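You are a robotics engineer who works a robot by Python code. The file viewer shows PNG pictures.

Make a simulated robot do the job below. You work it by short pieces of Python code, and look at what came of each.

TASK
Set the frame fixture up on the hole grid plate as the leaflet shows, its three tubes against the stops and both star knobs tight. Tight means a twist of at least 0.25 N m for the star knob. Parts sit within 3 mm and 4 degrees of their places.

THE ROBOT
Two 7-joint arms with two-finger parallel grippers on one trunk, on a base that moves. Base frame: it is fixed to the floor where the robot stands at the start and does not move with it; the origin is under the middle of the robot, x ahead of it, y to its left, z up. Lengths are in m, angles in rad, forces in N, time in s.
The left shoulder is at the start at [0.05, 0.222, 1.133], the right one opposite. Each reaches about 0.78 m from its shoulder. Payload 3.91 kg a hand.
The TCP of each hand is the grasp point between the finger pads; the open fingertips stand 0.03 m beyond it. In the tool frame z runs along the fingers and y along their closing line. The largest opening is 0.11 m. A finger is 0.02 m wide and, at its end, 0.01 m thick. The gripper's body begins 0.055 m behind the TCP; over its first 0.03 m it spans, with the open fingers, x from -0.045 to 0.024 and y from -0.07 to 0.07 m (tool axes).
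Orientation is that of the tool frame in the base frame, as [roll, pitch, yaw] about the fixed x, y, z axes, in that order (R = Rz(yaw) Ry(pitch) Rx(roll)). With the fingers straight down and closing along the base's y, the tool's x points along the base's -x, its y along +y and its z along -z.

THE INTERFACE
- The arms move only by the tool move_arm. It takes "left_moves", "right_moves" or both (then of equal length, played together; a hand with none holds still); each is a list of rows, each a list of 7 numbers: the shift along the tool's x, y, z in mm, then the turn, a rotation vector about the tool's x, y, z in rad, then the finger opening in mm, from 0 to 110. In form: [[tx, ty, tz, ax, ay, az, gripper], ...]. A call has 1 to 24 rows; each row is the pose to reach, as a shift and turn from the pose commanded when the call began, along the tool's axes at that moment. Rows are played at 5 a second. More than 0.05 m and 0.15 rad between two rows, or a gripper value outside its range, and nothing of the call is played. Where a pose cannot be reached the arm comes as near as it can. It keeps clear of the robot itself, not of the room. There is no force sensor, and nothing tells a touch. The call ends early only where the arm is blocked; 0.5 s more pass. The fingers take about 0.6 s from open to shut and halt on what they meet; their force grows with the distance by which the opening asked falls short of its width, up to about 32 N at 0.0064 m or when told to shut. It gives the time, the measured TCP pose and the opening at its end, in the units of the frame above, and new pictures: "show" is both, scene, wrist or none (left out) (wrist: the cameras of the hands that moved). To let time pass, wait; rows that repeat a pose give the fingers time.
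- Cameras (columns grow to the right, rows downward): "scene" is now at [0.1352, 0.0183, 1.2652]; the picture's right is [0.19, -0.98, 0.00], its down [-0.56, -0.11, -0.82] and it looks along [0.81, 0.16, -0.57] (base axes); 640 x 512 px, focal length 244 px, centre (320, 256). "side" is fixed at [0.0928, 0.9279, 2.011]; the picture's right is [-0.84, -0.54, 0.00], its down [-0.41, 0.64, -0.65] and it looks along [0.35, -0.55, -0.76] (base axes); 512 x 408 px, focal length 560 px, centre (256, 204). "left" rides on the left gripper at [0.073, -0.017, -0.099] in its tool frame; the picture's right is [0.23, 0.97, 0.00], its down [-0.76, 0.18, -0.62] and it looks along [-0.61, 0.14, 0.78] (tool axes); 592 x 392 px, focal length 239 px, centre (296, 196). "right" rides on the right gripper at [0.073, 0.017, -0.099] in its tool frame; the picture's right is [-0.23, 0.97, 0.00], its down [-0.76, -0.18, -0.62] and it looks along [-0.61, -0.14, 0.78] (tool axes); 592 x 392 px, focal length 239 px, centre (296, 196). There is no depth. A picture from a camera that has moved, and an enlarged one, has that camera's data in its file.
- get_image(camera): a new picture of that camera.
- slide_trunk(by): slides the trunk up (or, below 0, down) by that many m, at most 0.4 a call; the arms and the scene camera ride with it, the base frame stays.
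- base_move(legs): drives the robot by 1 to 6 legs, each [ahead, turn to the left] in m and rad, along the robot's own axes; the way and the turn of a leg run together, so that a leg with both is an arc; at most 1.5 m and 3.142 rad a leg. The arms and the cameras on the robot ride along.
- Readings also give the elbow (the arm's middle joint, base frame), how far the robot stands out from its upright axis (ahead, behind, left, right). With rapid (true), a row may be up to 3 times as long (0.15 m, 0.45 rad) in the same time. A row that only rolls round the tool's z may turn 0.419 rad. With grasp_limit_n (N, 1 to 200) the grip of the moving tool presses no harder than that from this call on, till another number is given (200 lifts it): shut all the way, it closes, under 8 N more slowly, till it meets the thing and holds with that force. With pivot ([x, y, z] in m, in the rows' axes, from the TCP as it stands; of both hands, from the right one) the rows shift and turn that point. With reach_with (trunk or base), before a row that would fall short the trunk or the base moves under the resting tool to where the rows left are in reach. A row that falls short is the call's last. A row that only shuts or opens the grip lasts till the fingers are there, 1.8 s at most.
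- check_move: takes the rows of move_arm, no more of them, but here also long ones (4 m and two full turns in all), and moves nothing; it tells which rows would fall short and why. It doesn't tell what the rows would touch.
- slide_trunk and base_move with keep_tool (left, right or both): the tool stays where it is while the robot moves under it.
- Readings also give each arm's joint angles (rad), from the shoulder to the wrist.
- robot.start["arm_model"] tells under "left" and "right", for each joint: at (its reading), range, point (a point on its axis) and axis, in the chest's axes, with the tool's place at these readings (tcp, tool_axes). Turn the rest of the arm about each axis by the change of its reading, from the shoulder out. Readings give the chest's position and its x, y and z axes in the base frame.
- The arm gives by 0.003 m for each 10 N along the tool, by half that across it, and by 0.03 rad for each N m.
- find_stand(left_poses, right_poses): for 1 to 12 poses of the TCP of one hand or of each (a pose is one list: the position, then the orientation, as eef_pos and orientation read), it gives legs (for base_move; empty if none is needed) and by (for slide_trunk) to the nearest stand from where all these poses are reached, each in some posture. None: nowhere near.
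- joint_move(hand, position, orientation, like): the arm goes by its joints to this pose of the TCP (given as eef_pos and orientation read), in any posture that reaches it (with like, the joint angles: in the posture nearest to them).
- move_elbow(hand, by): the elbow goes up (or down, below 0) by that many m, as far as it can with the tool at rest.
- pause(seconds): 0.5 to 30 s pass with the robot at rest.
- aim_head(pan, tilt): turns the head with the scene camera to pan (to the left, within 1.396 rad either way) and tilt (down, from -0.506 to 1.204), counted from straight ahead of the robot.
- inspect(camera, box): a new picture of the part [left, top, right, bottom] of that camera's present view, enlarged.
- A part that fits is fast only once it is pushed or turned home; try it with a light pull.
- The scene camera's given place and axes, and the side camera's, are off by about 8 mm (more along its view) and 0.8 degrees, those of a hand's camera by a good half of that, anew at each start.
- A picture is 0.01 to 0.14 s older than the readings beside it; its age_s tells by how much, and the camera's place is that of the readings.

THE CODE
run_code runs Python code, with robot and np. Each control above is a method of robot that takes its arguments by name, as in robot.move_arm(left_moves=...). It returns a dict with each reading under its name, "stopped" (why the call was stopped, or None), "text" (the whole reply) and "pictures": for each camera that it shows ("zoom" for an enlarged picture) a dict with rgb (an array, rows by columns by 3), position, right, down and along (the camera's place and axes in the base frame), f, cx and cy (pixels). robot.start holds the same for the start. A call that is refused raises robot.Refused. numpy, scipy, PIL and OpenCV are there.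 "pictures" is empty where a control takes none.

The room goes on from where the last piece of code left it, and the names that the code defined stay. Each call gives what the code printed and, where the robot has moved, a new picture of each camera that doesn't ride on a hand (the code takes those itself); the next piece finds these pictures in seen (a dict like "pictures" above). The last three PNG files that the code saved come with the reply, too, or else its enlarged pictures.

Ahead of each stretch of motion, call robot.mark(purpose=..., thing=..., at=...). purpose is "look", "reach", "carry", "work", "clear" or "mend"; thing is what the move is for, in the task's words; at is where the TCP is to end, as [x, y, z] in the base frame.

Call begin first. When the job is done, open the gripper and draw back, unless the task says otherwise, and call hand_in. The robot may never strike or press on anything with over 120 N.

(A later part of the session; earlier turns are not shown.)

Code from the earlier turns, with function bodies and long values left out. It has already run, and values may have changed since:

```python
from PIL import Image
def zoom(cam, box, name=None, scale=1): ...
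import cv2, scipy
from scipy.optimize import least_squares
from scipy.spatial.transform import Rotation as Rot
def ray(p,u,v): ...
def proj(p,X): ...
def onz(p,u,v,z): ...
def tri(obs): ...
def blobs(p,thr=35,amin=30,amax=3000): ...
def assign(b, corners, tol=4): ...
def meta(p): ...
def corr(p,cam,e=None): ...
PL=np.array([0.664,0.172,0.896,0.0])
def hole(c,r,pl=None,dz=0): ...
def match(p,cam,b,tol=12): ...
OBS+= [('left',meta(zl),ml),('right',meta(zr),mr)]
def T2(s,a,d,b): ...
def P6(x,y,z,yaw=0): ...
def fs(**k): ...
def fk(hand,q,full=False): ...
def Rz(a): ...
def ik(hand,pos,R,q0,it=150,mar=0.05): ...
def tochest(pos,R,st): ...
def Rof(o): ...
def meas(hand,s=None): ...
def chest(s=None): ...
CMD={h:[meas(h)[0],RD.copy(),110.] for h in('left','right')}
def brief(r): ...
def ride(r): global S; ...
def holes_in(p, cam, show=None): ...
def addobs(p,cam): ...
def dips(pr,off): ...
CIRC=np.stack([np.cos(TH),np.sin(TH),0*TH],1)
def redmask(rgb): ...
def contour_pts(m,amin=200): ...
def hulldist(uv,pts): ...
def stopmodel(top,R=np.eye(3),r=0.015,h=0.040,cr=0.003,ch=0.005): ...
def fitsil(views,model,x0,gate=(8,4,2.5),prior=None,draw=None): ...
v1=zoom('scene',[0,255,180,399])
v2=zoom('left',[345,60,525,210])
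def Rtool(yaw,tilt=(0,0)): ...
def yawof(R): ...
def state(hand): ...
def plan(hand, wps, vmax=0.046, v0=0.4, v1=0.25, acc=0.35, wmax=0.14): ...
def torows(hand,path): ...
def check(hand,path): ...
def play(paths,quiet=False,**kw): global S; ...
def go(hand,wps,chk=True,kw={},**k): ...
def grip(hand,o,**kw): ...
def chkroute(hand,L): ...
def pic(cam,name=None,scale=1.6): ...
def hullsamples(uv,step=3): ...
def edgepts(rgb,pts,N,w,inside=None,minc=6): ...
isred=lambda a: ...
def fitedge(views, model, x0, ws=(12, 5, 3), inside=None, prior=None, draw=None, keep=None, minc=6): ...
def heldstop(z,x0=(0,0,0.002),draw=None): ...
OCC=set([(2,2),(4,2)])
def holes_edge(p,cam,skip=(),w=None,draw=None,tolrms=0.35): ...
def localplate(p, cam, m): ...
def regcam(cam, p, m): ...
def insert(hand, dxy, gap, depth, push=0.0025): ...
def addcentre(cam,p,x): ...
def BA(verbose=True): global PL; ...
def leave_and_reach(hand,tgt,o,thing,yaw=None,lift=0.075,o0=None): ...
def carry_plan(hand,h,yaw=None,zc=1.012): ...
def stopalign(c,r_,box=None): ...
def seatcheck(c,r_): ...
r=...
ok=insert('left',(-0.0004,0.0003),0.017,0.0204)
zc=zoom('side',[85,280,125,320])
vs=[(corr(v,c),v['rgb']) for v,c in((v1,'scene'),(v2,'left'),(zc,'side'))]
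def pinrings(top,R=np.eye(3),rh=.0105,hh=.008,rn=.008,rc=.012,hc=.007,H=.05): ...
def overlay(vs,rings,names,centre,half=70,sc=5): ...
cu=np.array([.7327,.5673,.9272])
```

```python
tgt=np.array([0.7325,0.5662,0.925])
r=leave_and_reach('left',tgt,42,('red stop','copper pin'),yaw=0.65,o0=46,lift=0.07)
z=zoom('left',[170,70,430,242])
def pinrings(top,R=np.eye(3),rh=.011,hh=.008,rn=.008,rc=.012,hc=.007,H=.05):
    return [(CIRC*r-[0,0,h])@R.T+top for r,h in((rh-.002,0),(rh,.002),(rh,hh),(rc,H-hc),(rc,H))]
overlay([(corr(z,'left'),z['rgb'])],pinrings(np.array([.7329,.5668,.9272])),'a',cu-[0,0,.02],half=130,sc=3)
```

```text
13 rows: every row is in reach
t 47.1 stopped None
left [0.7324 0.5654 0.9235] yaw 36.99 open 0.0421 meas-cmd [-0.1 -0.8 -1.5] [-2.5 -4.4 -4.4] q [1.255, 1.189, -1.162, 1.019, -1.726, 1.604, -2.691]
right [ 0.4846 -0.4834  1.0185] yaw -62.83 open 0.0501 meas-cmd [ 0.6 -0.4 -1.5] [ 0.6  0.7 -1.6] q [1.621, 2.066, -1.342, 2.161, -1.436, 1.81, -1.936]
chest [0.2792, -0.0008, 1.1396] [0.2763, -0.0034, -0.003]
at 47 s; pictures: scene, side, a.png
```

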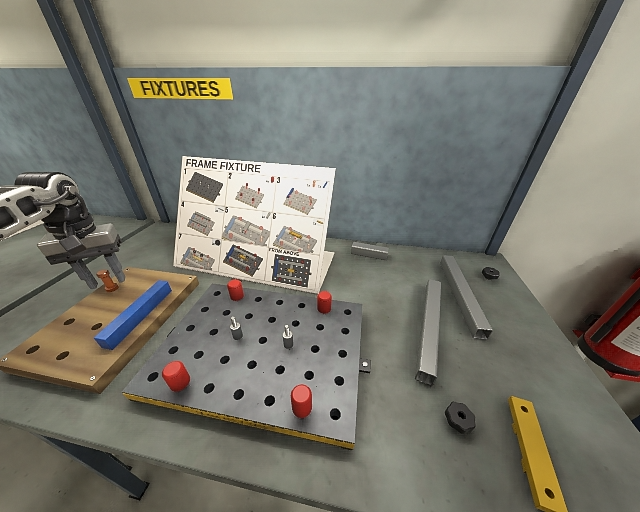

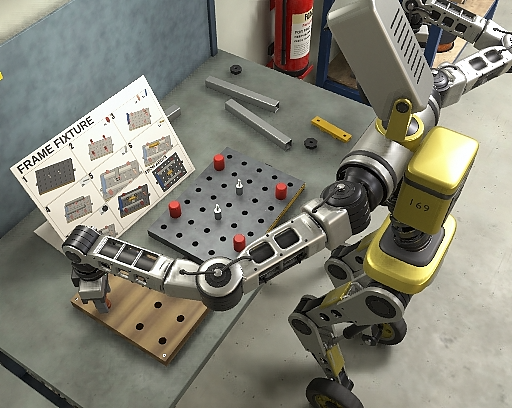

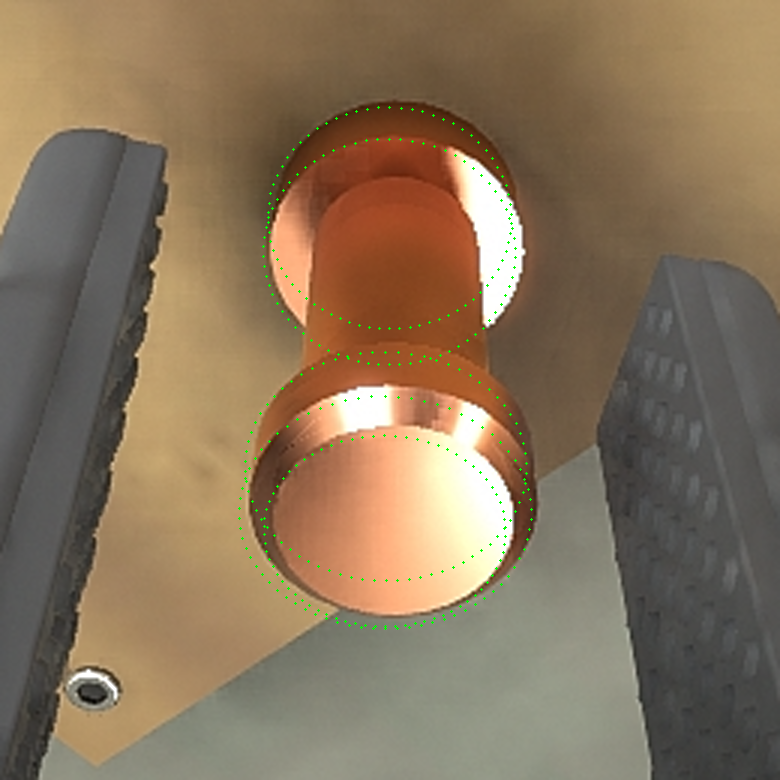

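```python
r=grip('left',0,quiet=True);print(r['left_opening'])
if 0.017<r['left_opening']<0.025:
    pl=carry_plan('left',hole(6,2,dz=0.083)+[-0.0008,-0.0008,0],zc=1.02)
    if check('left',pl):
        robot.mark(purpose='carry',thing='copper pin',at=[float(t) for t in hole(6,2,dz=0.047)])
        r=play({'left':pl})
        z=zoom('left',[170,70,430,242]);zw=zoom('left',[120,0,500,250]);m=holes_edge(zw,'left',draw='c');el=regcam('left',zw,m);OBS.append(('left',meta(zw),m))
        p,R=meas('left');s0=pic('scene');uv=proj(corr(s0,'scene'),p-[0,0,.045]);zs_=zoom('scene',[uv[0]-60,uv[1]-48,uv[0]+60,uv[1]+48]);ms=holes_edge(zs_,'scene');es=regcam('scene',zs_,ms)
        vv=[(corr(z,'left',el),z['rgb']),(corr(zs_,'scene',es),zs_['rgb'])]
        top=p+[0,0.0015,0.0037]
        overlay(vv,pinrings(top),'ab',top-[0,0,.035],half=130,sc=3)
```

```text
0.0215
18 rows: every row is in reach
t 52.0 stopped None
left [0.6634 0.0149 0.9613] yaw 37.1 open 0.0215 meas-cmd [-0.3 -1.  -0.3] [ 0.9  3.2 -2.4] q [1.55, 0.328, -1.504, 1.812, -1.574, 1.632, -1.012]
right [ 0.4846 -0.4834  1.0187] yaw -62.83 open 0.0501 meas-cmd [ 0.6 -0.4 -1.3] [ 0.6  0.7 -1.6] q [1.618, 2.066, -1.337, 2.161, -1.435, 1.81, -1.936]
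chest [0.2788, -0.0014, 1.1381] [0.2763, -0.0034, -0.003]
left 11 holes, camera fix [ 0.  -0.  -0.  -2.1  0.4  0.5] rms 0.04
scene 7 holes, camera fix [-0.1  0.2 -0.2  0.2  0.4 -0.1] rms 0.02
at 52 s; pictures: scene, side, c.png, a.png, b.png
```

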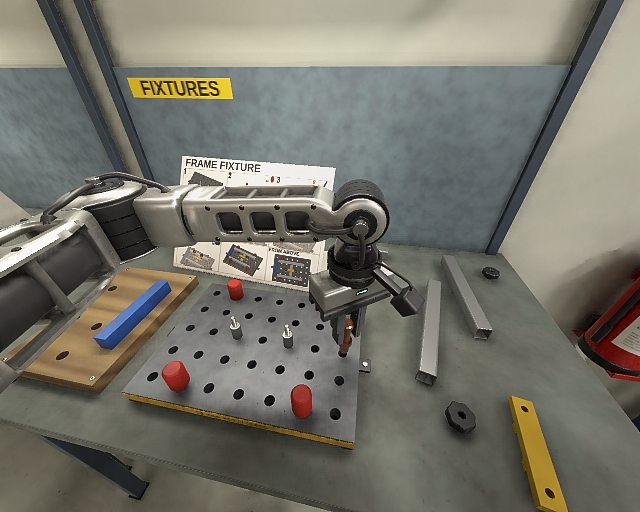

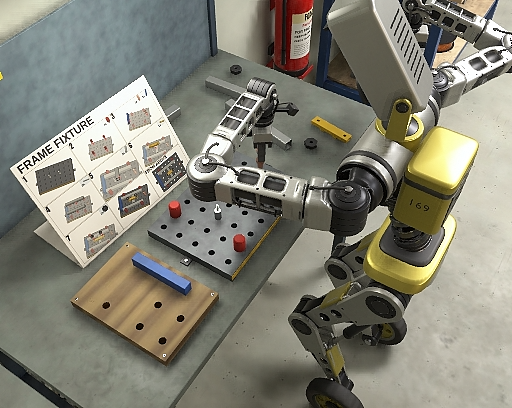

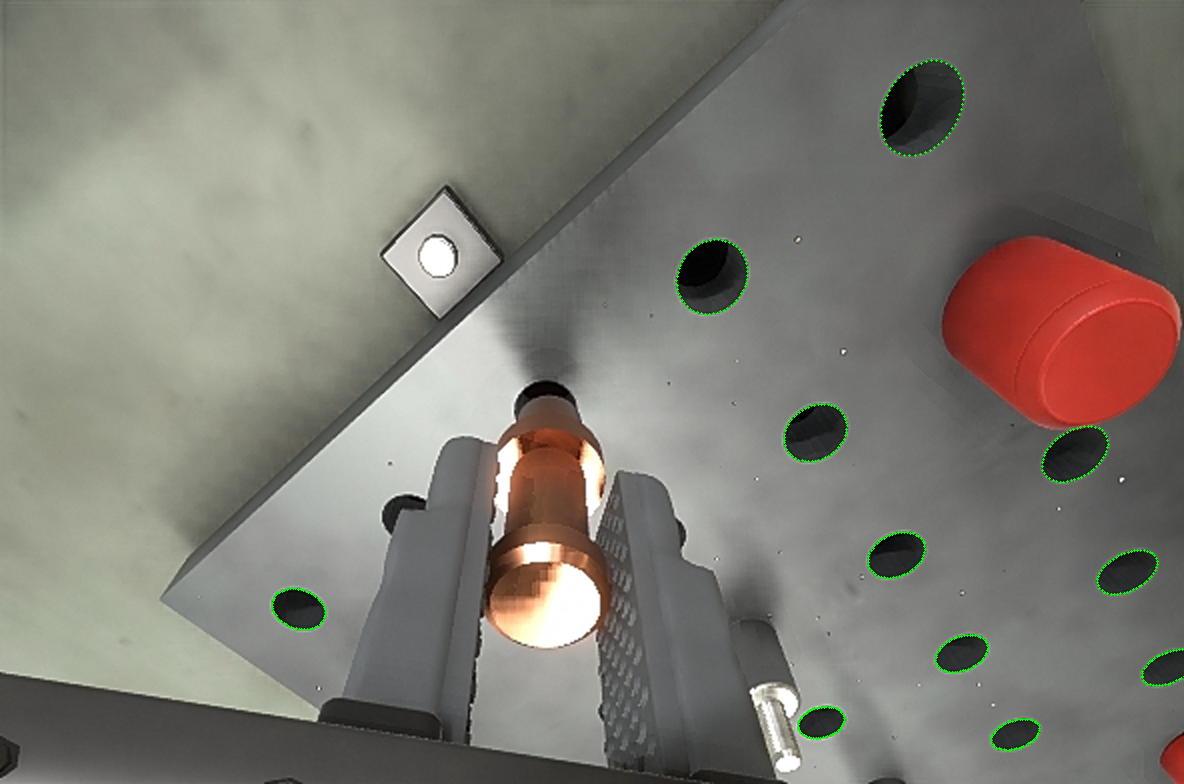

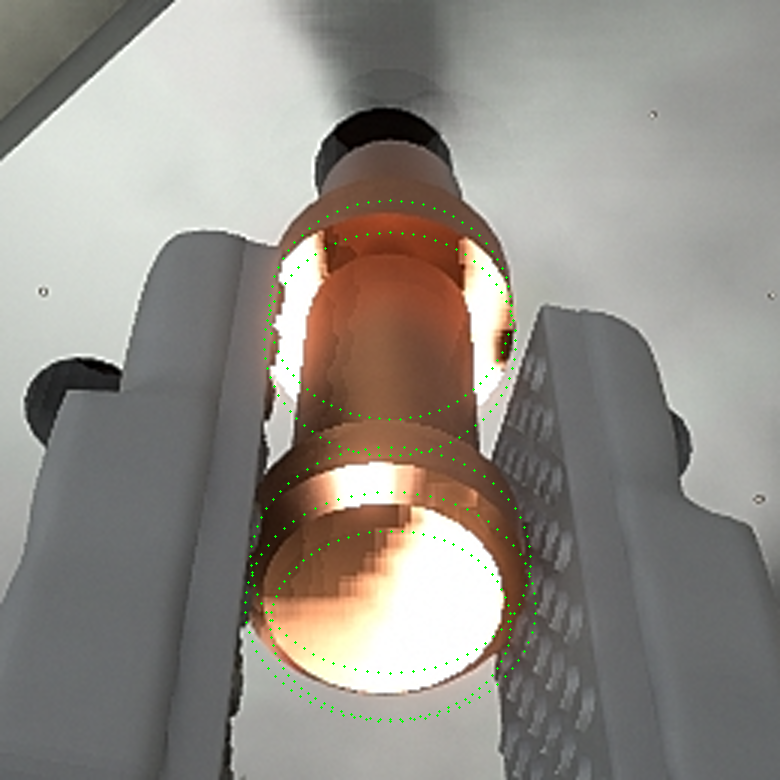

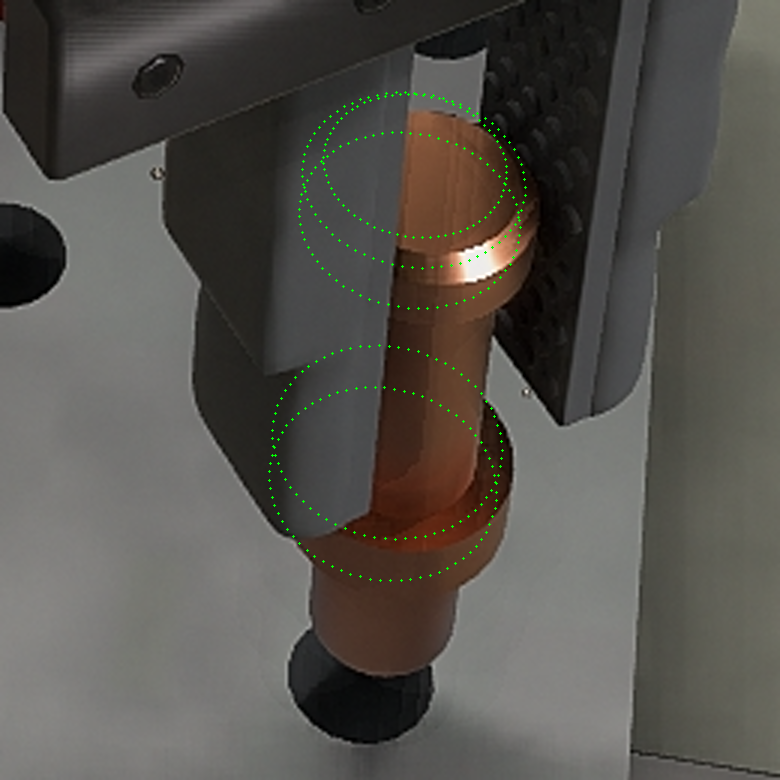

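```python
def fitparts(views,model,x0,ws=(12,5,3),inside=None,prior=None,draw=None,minc=5,keep=None,crop=None):
    x=np.array(x0,float);x0=x.copy()
    for w in ws:
        E=[]
        for i,(q,rgb) in enumerate(views):
            uvs=[proj(q,P) for P in model(x)]
            for j,uv in enumerate(uvs):
                pts,N=hullsamples(uv,2);ok=np.ones(len(pts),bool)
                for k,o in enumerate(uvs):
                    if k!=j: ok&=hulldist(o,pts)>1.5
                if ok.sum()<2:continue
                e=edgepts(rgb,pts[ok],N[ok],w,inside,minc)
                if keep is not None and len(e):e=e[keep(i,e)]
                if len(e):E.append((i,j,e))
        def f(x):
            M=model(x);r=[hulldist(proj(views[i][0],M[j]),e) for i,j,e in E]
            if prior is not None:r.append((x-x0)/prior)
            return np.concatenate(r)
        s=least_squares(f,x,x_scale=1e-3,loss='cauchy',f_scale=max(0.5,w/6));x=s.x
    if draw:
        for i,((q,rgb),nm) in enumerate(zip(views,draw)):
            im=cv2.resize(rgb,None,fx=2,fy=2,interpolation=cv2.INTER_CUBIC)
            for P in model(x):
                for u in hullsamples(proj(q,P),4)[0]: cv2.circle(im,(int(u[0]*2),int(u[1]*2)),1,(0,255,0),-1)
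            for ii,j,e in E:
                if ii==i:
                    for u in e: cv2.circle(im,(int(u[0]*2),int(u[1]*2)),1,(0,0,255),-1)
            Image.fromarray(im).save(nm+'.png')
    return x,round(float(np.median(np.abs(s.fun))),2),[(i,j,len(e)) for i,j,e in E]
def rev(prof,o,R): return np.concatenate([CIRC*r-[0,0,h] for r,h in prof])@R.T+o
def pinparts(x):
    R=Rot.from_rotvec([x[3],x[4],0]).as_matrix();o=x[:3] # origin: underside of the collar
    return [rev([(.009,-.05),(.011,-.048),(.011,-.042)],o,R),rev([(.008,-.042),(.008,-.007)],o,R),rev([(.012,-.007),(.012,0)],o,R),rev([(x[5],0),(x[5],x[6]-.003),(x[5]-.0018,x[6])],o,R)]
iscu=lambda a:(a[...,0]>1.18*a[...,1])&(a[...,0]>1.25*a[...,2])
x,e,n=fitparts(vv,pinparts,[*(top+[-0.001,-0.001,-0.051]),0,0,.0076,.02],inside=iscu,draw='ab',prior=np.array([1,1,1,.05,.05,.0005,.002]));print(x,e,n)
tip=x[:3]+Rot.from_rotvec([x[3],x[4],0]).apply([0,0,-x[6]]);print('collar err',((hole(6,2)-x[:3])*1000).round(2),'tip err',((hole(6,2)-tip)*1000).round(2))
```

```text
[0.6624 0.015  0.9137 0.0036 0.0066 0.0079 0.0224] 0.32 [(0, 0, 85), (0, 1, 12), (0, 2, 59), (0, 3, 18), (1, 0, 24), (1, 1, 11), (1, 2, 37), (1, 3, 46)]
collar err [  2.12   1.66 -35.13] tip err [  2.27   1.58 -12.78]
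at 52 s; pictures: a.png, b.png
```

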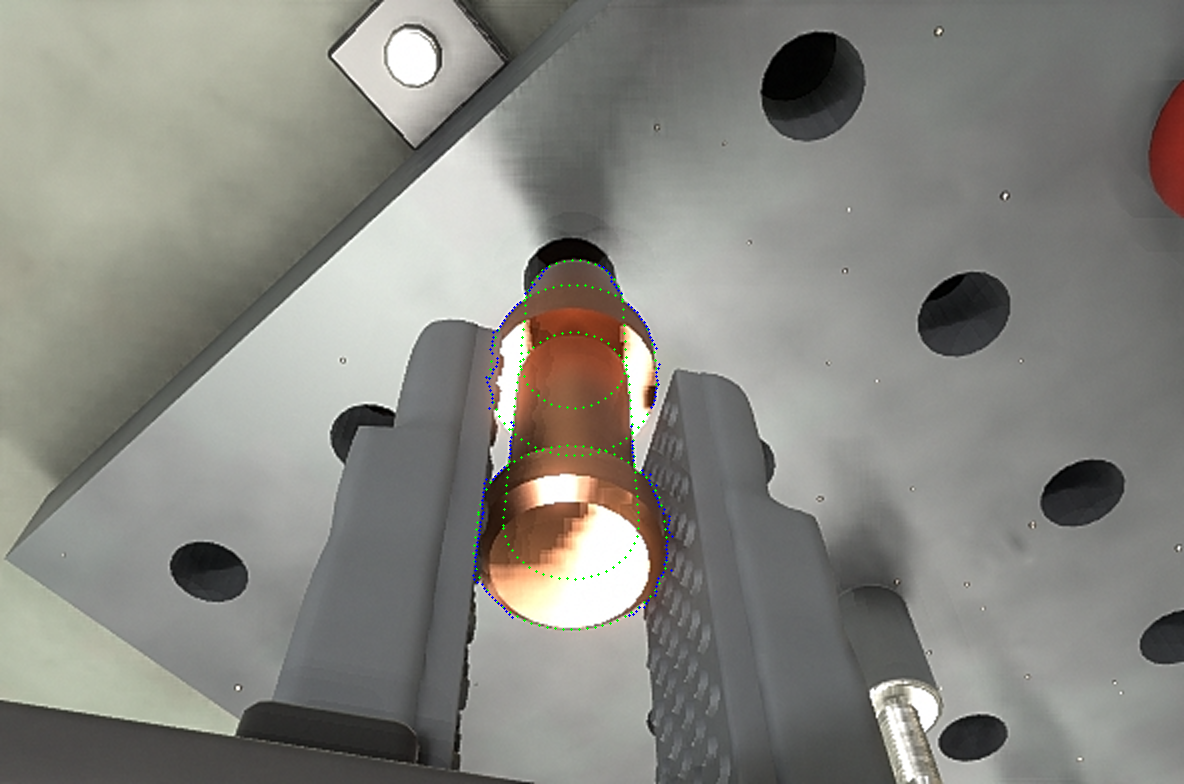

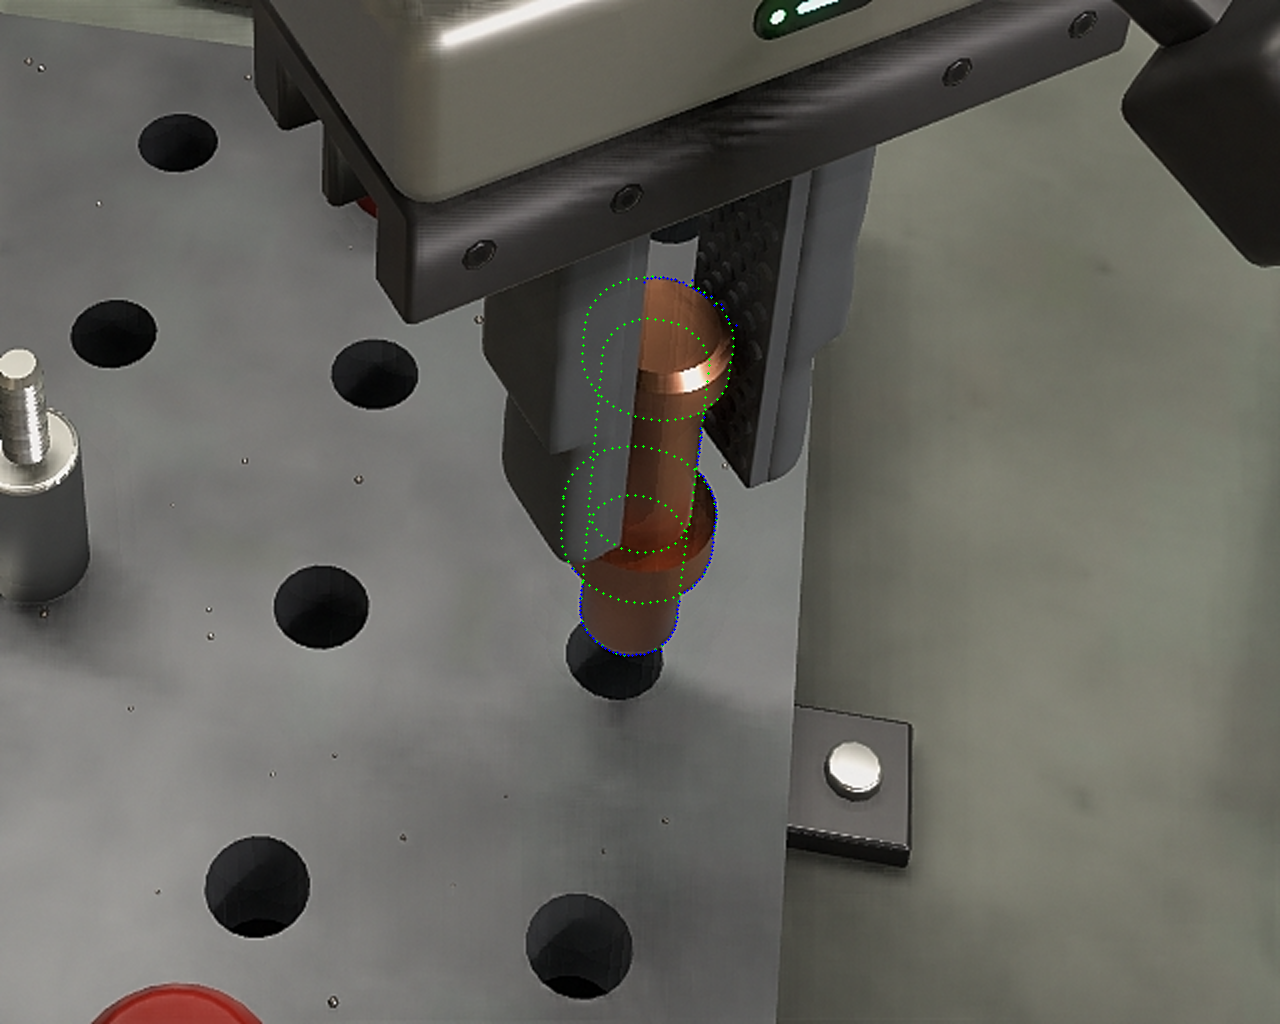

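```python
sd0=meta(robot.start['pictures']['side'])
zdw=zoom('side',[140,140,315,285]);md=holes_edge(zdw,'side');ed=regcam('side',zdw,md)
uv=proj(corr(sd0,'side'),x[:3]);zd_=zoom('side',[uv[0]-42,uv[1]-34,uv[0]+42,uv[1]+34])
v3_=vv+[(corr(zd_,'side',ed),zd_['rgb'])]
x,e,n=fitparts(v3_,pinparts,x,inside=iscu,draw='abc',ws=(6,3),prior=np.array([1,1,1,.05,.05,.0005,.002]));print(x,e,n)
tip=x[:3]+Rot.from_rotvec([x[3],x[4],0]).apply([0,0,-x[6]]);print('collar err',((hole(6,2)-x[:3])*1000).round(2),'tip err',((hole(6,2)-tip)*1000).round(2))
import os;os.remove('a.png');os.remove('b.png')
```

```text
side 16 holes, camera fix [-0.1  0.1  0.2 -0.   0.1  0.1] rms 0.05
[0.6623 0.015  0.9138 0.0036 0.007  0.0078 0.0223] 0.32 [(0, 0, 86), (0, 1, 12), (0, 2, 58), (0, 3, 17), (1, 0, 23), (1, 1, 11), (1, 2, 37), (1, 3, 46), (2, 0, 12), (2, 2, 28), (2, 3, 38)]
collar err [  2.22   1.69 -35.25] tip err [  2.38   1.61 -12.94]
at 52 s; pictures: c.png
```

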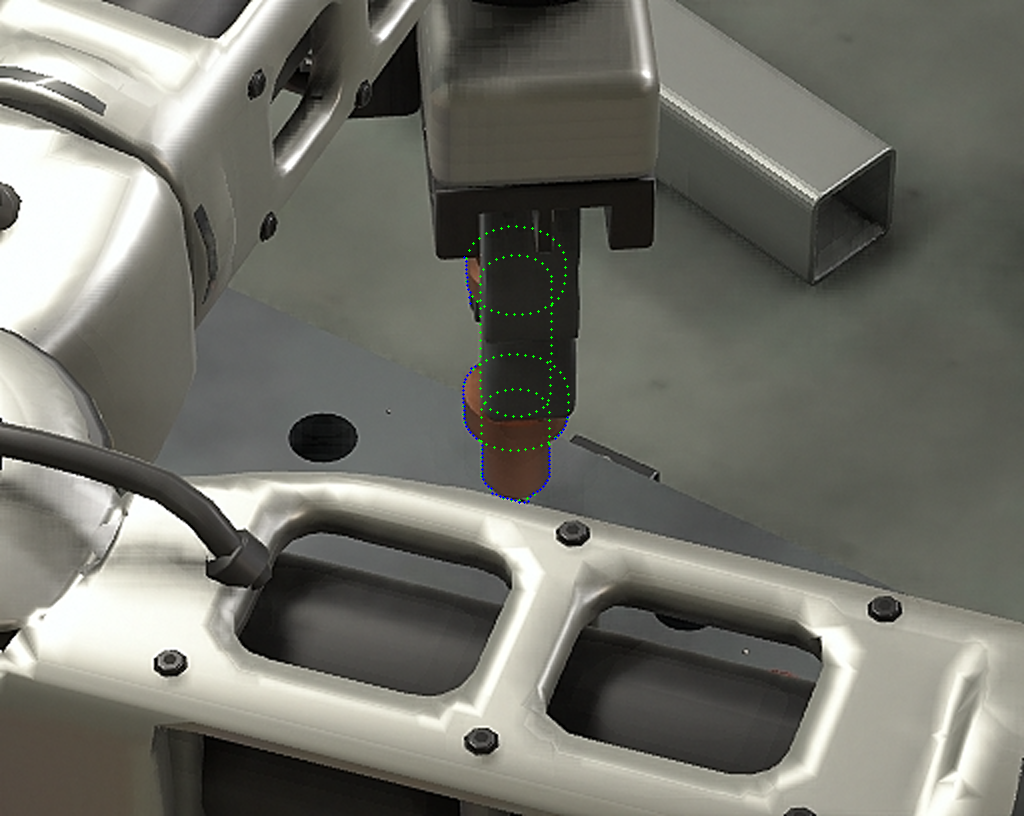

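```python
ok=insert('left',(0.0022,0.0016),0.013,0.0222,push=0.002)
z=zoom('left',[170,70,430,242]);zs_=zoom('scene',[290,305,400,393])
x,e,n=fitparts([(corr(z,'left'),z['rgb']),(corr(zs_,'scene'),zs_['rgb'])],lambda x:pinparts([*x,.0078,.022])[:3],[*hole(6,2),0,0],inside=iscu,draw='ab');print(x,e,n,((x[:3]-hole(6,2))*1000).round(1))
def box(c,yaw,dims,tilt=(0,0)):
    P=np.array([[i,j,k] for i in(-.5,.5) for j in(-.5,.5) for k in(-.5,.5)])*dims
    return P@(Rot.from_rotvec([*tilt,0]).as_matrix()@Rz(yaw)).T+c
isblue=lambda a:(a[...,2]>1.3*a[...,0])&(a[...,2]>1.1*a[...,1])
vs=[(corr(v,c),v['rgb']) for v,c in((v1,'scene'),(v2,'left'),(zoom('side',[115,240,205,312]),'side'))]
xb,e,n=fitedge(vs,lambda x:box(x[:3],x[3],x[4:7]),[.673,.437,.892,0.005,.16,.024,.03],inside=isblue);print(xb,e,n)
```

```text
entered, lag mm [-0.6 -0.5 -0.4]
t 53.9 stopped None
left [0.6664 0.017  0.9261] yaw 37.1 open 0.0215 meas-cmd [ 0.5 -0.5  1.7] [ 0.9  3.2 -2.4] q [1.491, 0.335, -1.555, 1.801, -1.646, 1.578, -1.028]
right [ 0.4843 -0.4833  1.0188] yaw -62.83 open 0.0501 meas-cmd [ 0.3 -0.3 -1.2] [-0.2 -2.2 -1.6] q [1.618, 2.066, -1.337, 2.161, -1.435, 1.81, -1.936]
chest [0.2784, -0.0014, 1.1382] [0.2763, -0.0034, -0.003]
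seated, lag mm [0.8 0.5 2. ]
[ 0.666   0.0168  0.8771 -0.0108  0.0165] 0.51 [(0, 0, 88), (0, 1, 16), (0, 2, 83), (1, 0, 29), (1, 1, 12), (1, 2, 66)] [ 1.5  0.1 -1.5]
[0.6729 0.4368 0.8918 0.0036 0.159  0.0231 0.0291] 0.14 [257, 189, 291]
at 54 s; pictures: scene, side, a.png, b.png
```

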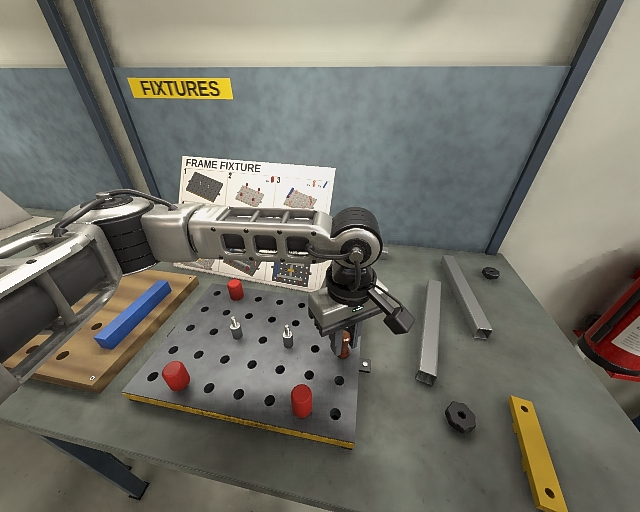

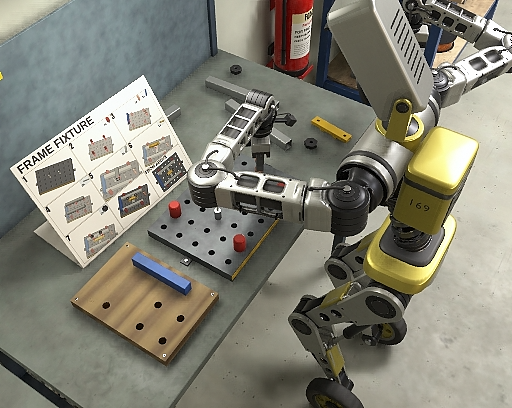

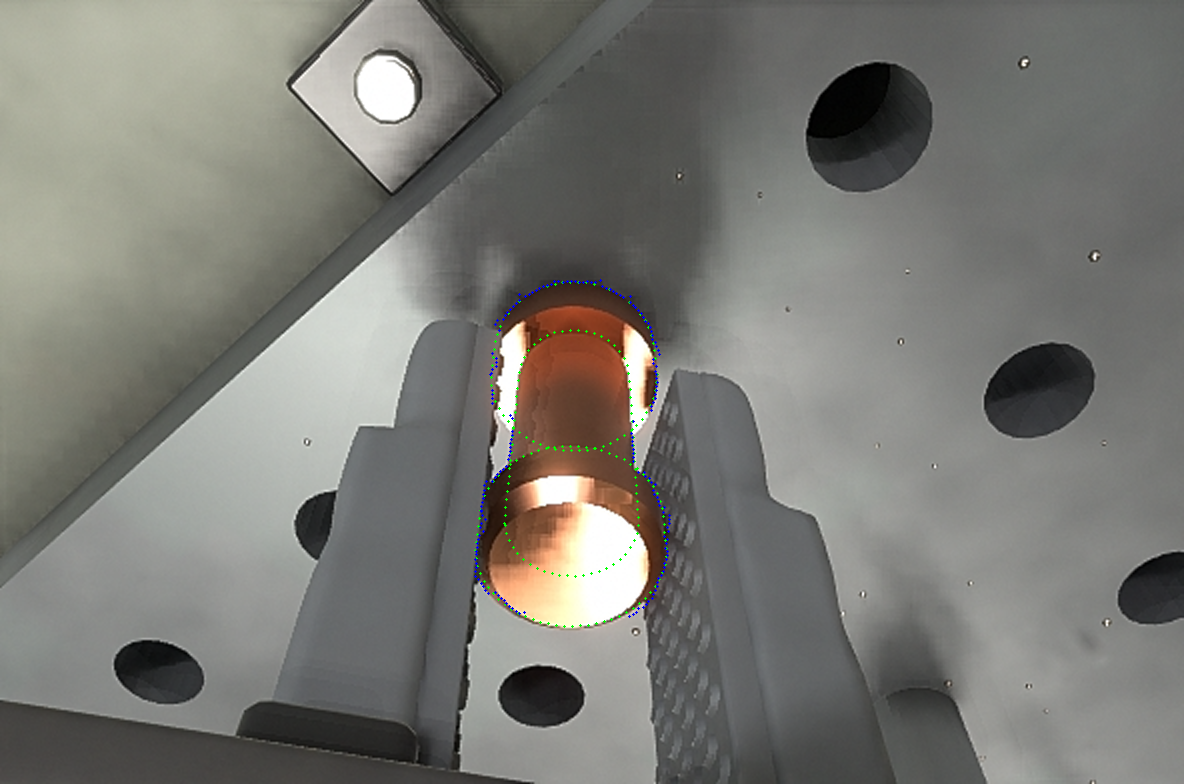

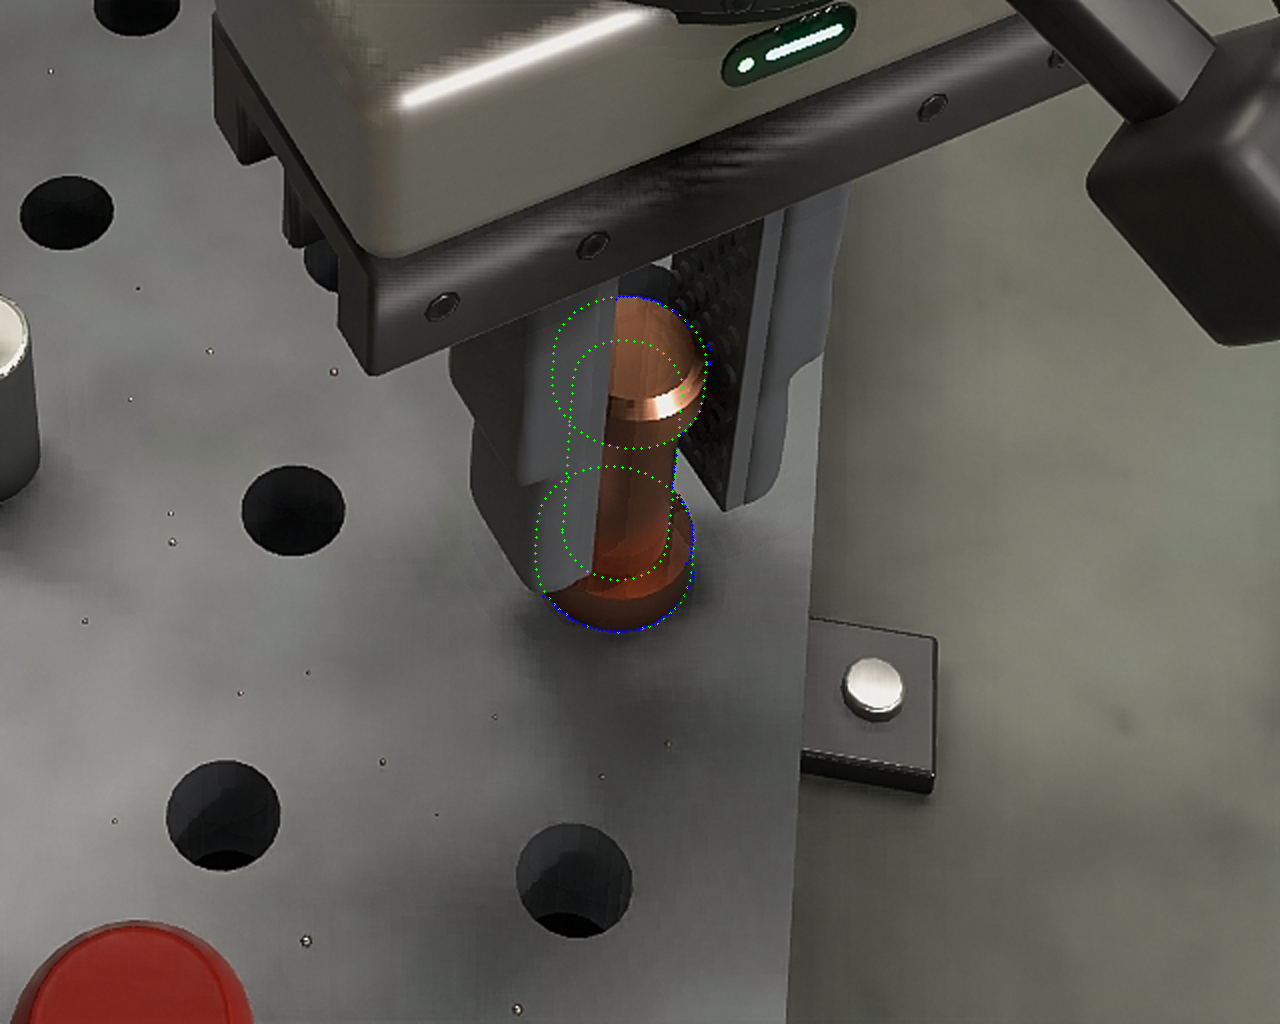

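```python
OCC.add((6,2))
tgt=np.array([0.6725,0.4362,0.914])
r=leave_and_reach('left',tgt,44,('copper pin','blue bar'),yaw=0.0036,o0=42,lift=0.068)
zw=zoom('left',[120,0,500,250])
x,e,n=fitedge([(corr(zw,'left'),zw['rgb'])],lambda x:box([x[0],x[1],xb[2]],x[2],xb[4:7]),[xb[0],xb[1],xb[3]],inside=isblue,draw='a',prior=np.array([.002,1,1]));p,R=meas('left');print(x,e,n,x[:2]-p[:2],yawof(R))
```

```text
14 rows: every row is in reach
t 57.9 stopped None
left [0.6711 0.4364 0.9161] yaw -0.03 open 0.0445 meas-cmd [-1.4  0.2  2.1] [ 2.6  3.  -4.2] q [1.34, 1.412, -1.428, 1.752, -1.623, 1.497, -2.801]
right [ 0.4845 -0.4834  1.0187] yaw -62.83 open 0.0501 meas-cmd [ 0.5 -0.4 -1.3] [ 0.6  0.7 -1.6] q [1.616, 2.068, -1.344, 2.162, -1.438, 1.803, -1.937]
chest [0.2797, -0.0001, 1.1398] [0.2763, -0.0034, -0.003]
[0.6738 0.4368 0.004 ] 0.34 [265] [0.0027 0.0004] -0.0005926535897932243
at 58 s; pictures: scene, side, a.png
```

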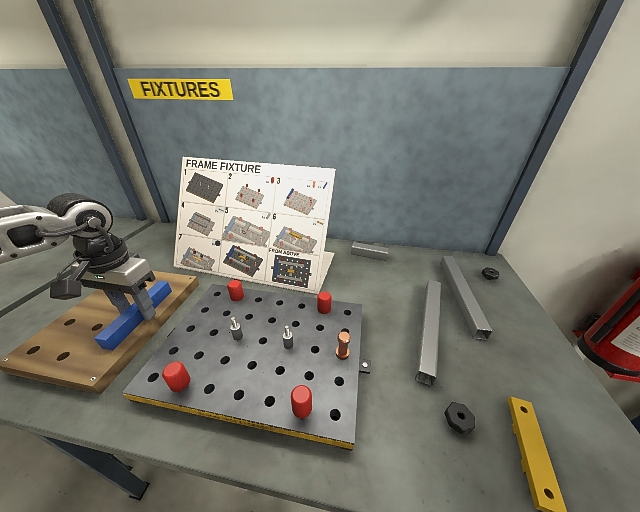

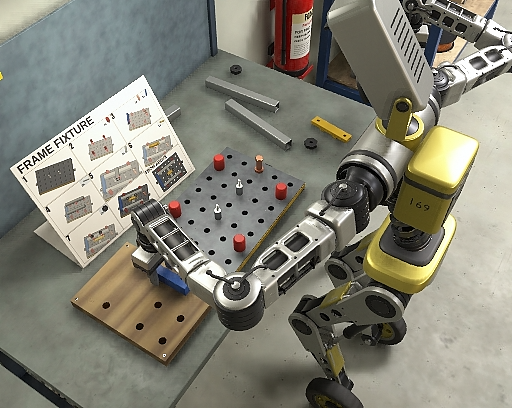

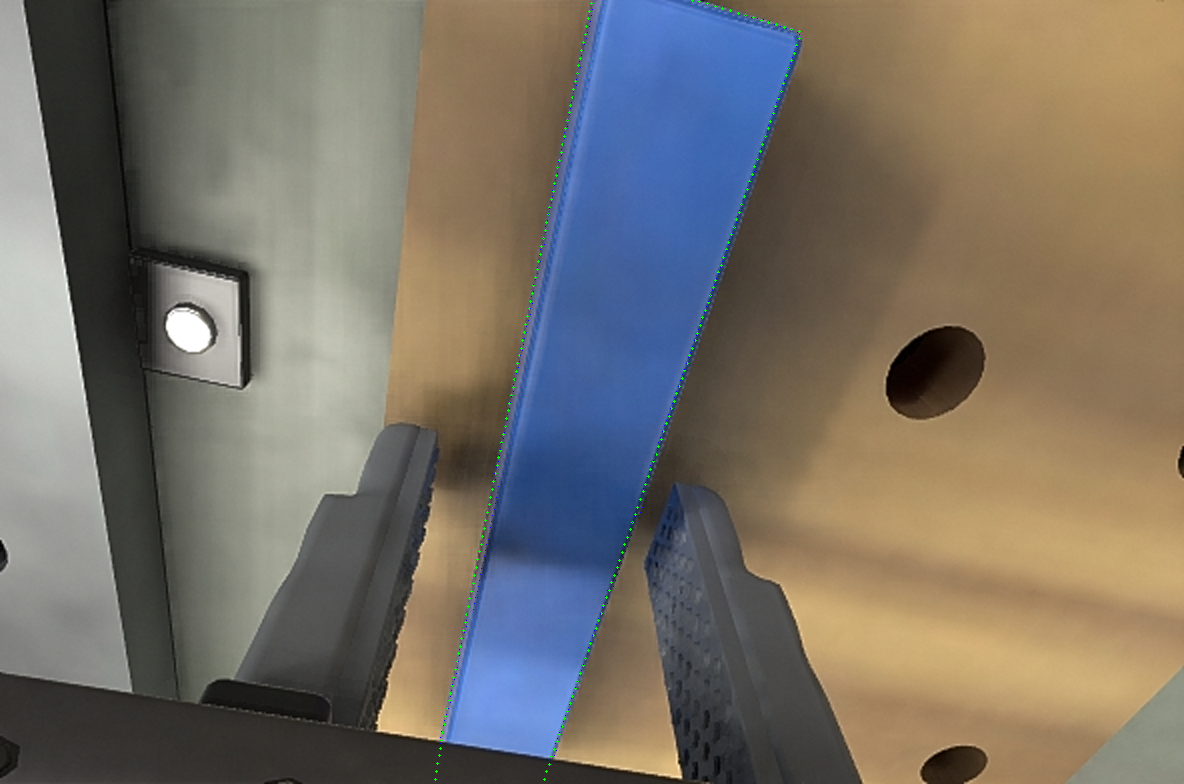

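```python
r=grip('left',0,quiet=True);print(r['left_opening'])
if 0.019<r['left_opening']<0.027:
    h=hole(0,2,dz=0.074)+[-0.001,-0.0003,0];p0=CMD['left'][0].copy()
    robot.mark(purpose='carry',thing='blue bar',at=[float(t) for t in hole(0,2,dz=0.038)])
    r=go('left',[dict(p=p0+[0,0,.062],r=.028),dict(p=[h[0],h[1],p0[2]+.062],r=.025),dict(p=h)],v0=0.25,vmax=0.035)
    zw=zoom('left',[100,0,480,250],'a.png',1.6)
    zs_=zoom('scene',[130,265,270,377],'b.png',1.6);zd_=zoom('side',[140,195,260,290],'c.png',2)
```

```text
0.0238
8 rows: every row is in reach
t 61.1 stopped None
left [0.6619 0.3163 0.9514] yaw -0.03 open 0.0236 meas-cmd [-0.5 -0.1 -1.2] [ 0.6  3.  -4.2] q [1.365, 1.251, -1.349, 2.019, -1.616, 1.627, -2.382]
right [ 0.4849 -0.483   1.0189] yaw -62.83 open 0.0501 meas-cmd [ 0.9  0.  -1.1] [ 0.6  0.7 -1.6] q [1.655, 2.072, -1.393, 2.169, -1.461, 1.799, -1.937]
chest [0.2811, 0.0007, 1.1469] [0.2763, -0.0034, -0.003]
at 61 s; pictures: scene, side, a.png, b.png, c.png
```

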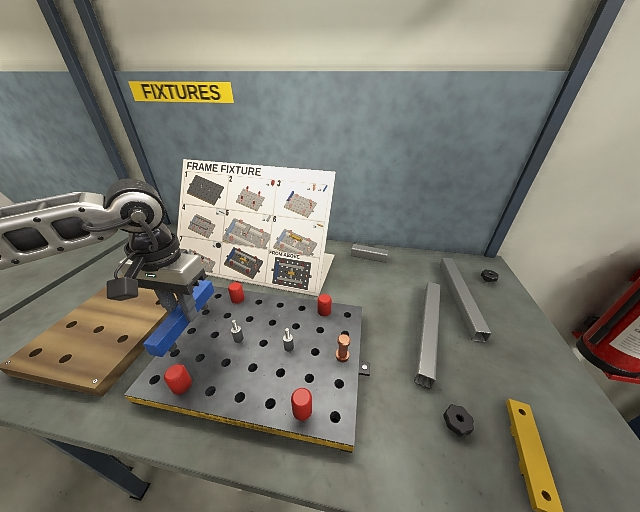

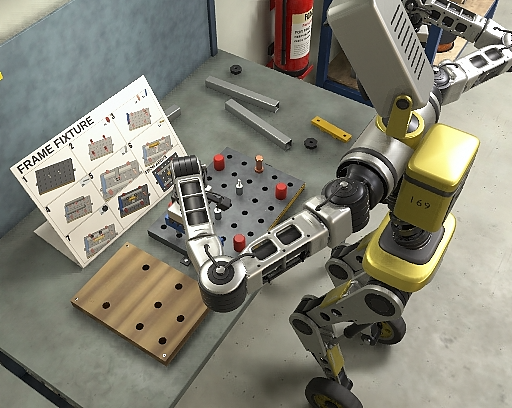

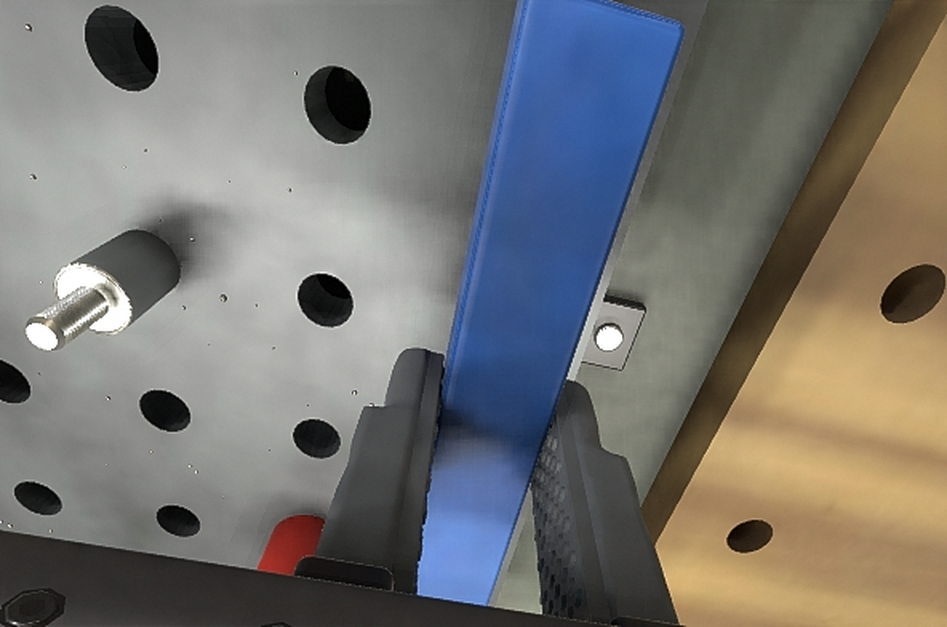

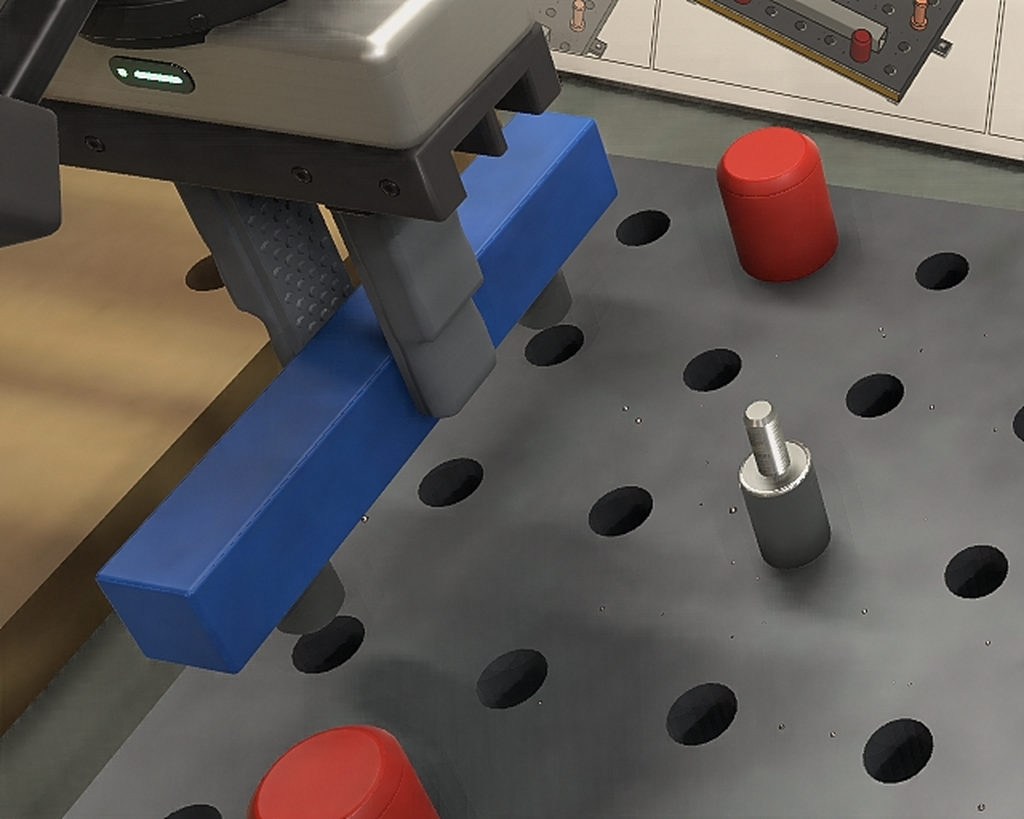

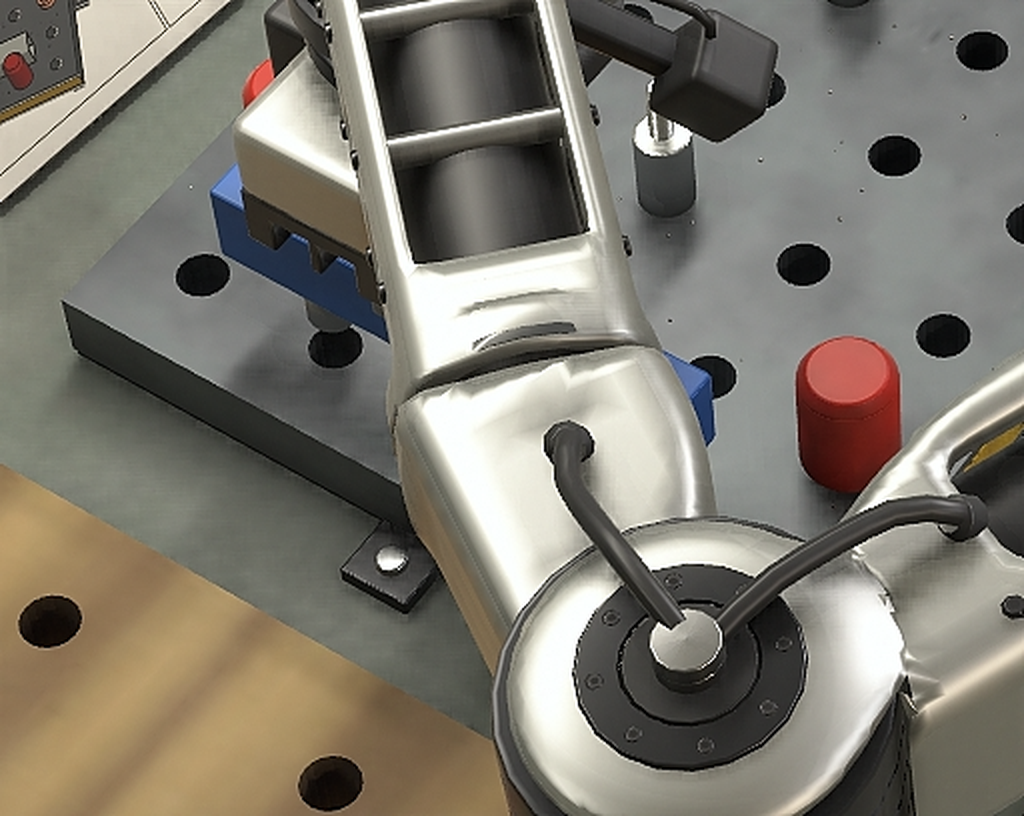

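```python
m=holes_edge(zw,'left');el=regcam('left',zw,m);OBS.append(('left',meta(zw),m))
zs2=zoom('scene',[115,265,385,450]);ms=holes_edge(zs2,'scene');es=regcam('scene',zs2,ms)
vv=[(corr(zw,'left',el),zw['rgb']),(corr(zs_,'scene',es),zs_['rgb']),(corr(zd_,'side',ed),zd_['rgb'])]
def rbox(c,yaw,dims,tilt=(0,0),b=0.001):
    d=np.array(dims);return np.concatenate([box(c,yaw,d-2*b*(1-np.eye(3)[i]),tilt) for i in range(3)])
x,e,n=fitedge(vv,lambda x:rbox(x[:3],x[3],[.16,.024,.03],x[4:6]),[.6645,.3168,.9272,0.003,0,0],inside=isblue,draw='abc');print(x,e,n)
Rb=Rot.from_rotvec([x[4],x[5],0]).as_matrix()@Rz(x[3])
for a,rr in((.05,1),(-.05,3)):print(((hole(0,rr)-(x[:3]+Rb@[a,0,-.035]))*1000).round(2))
print(PL)
```

```text
left 7 holes, camera fix [-0.1 -0.8  0.  -0.5 -0.8  1. ] rms 0.03
scene 28 holes, camera fix [-0.1  0.1 -0.1  0.   0.3  0. ] rms 0.02
[0.6632 0.3153 0.9292 0.0034 0.014  0.0025] 0.17 [244, 277, 70]
[  0.35   0.9  -15.46]
[  0.35   0.88 -15.7 ]
[0.664  0.1667 0.8786 0.0036]
at 61 s; pictures: a.png, b.png, c.png
```

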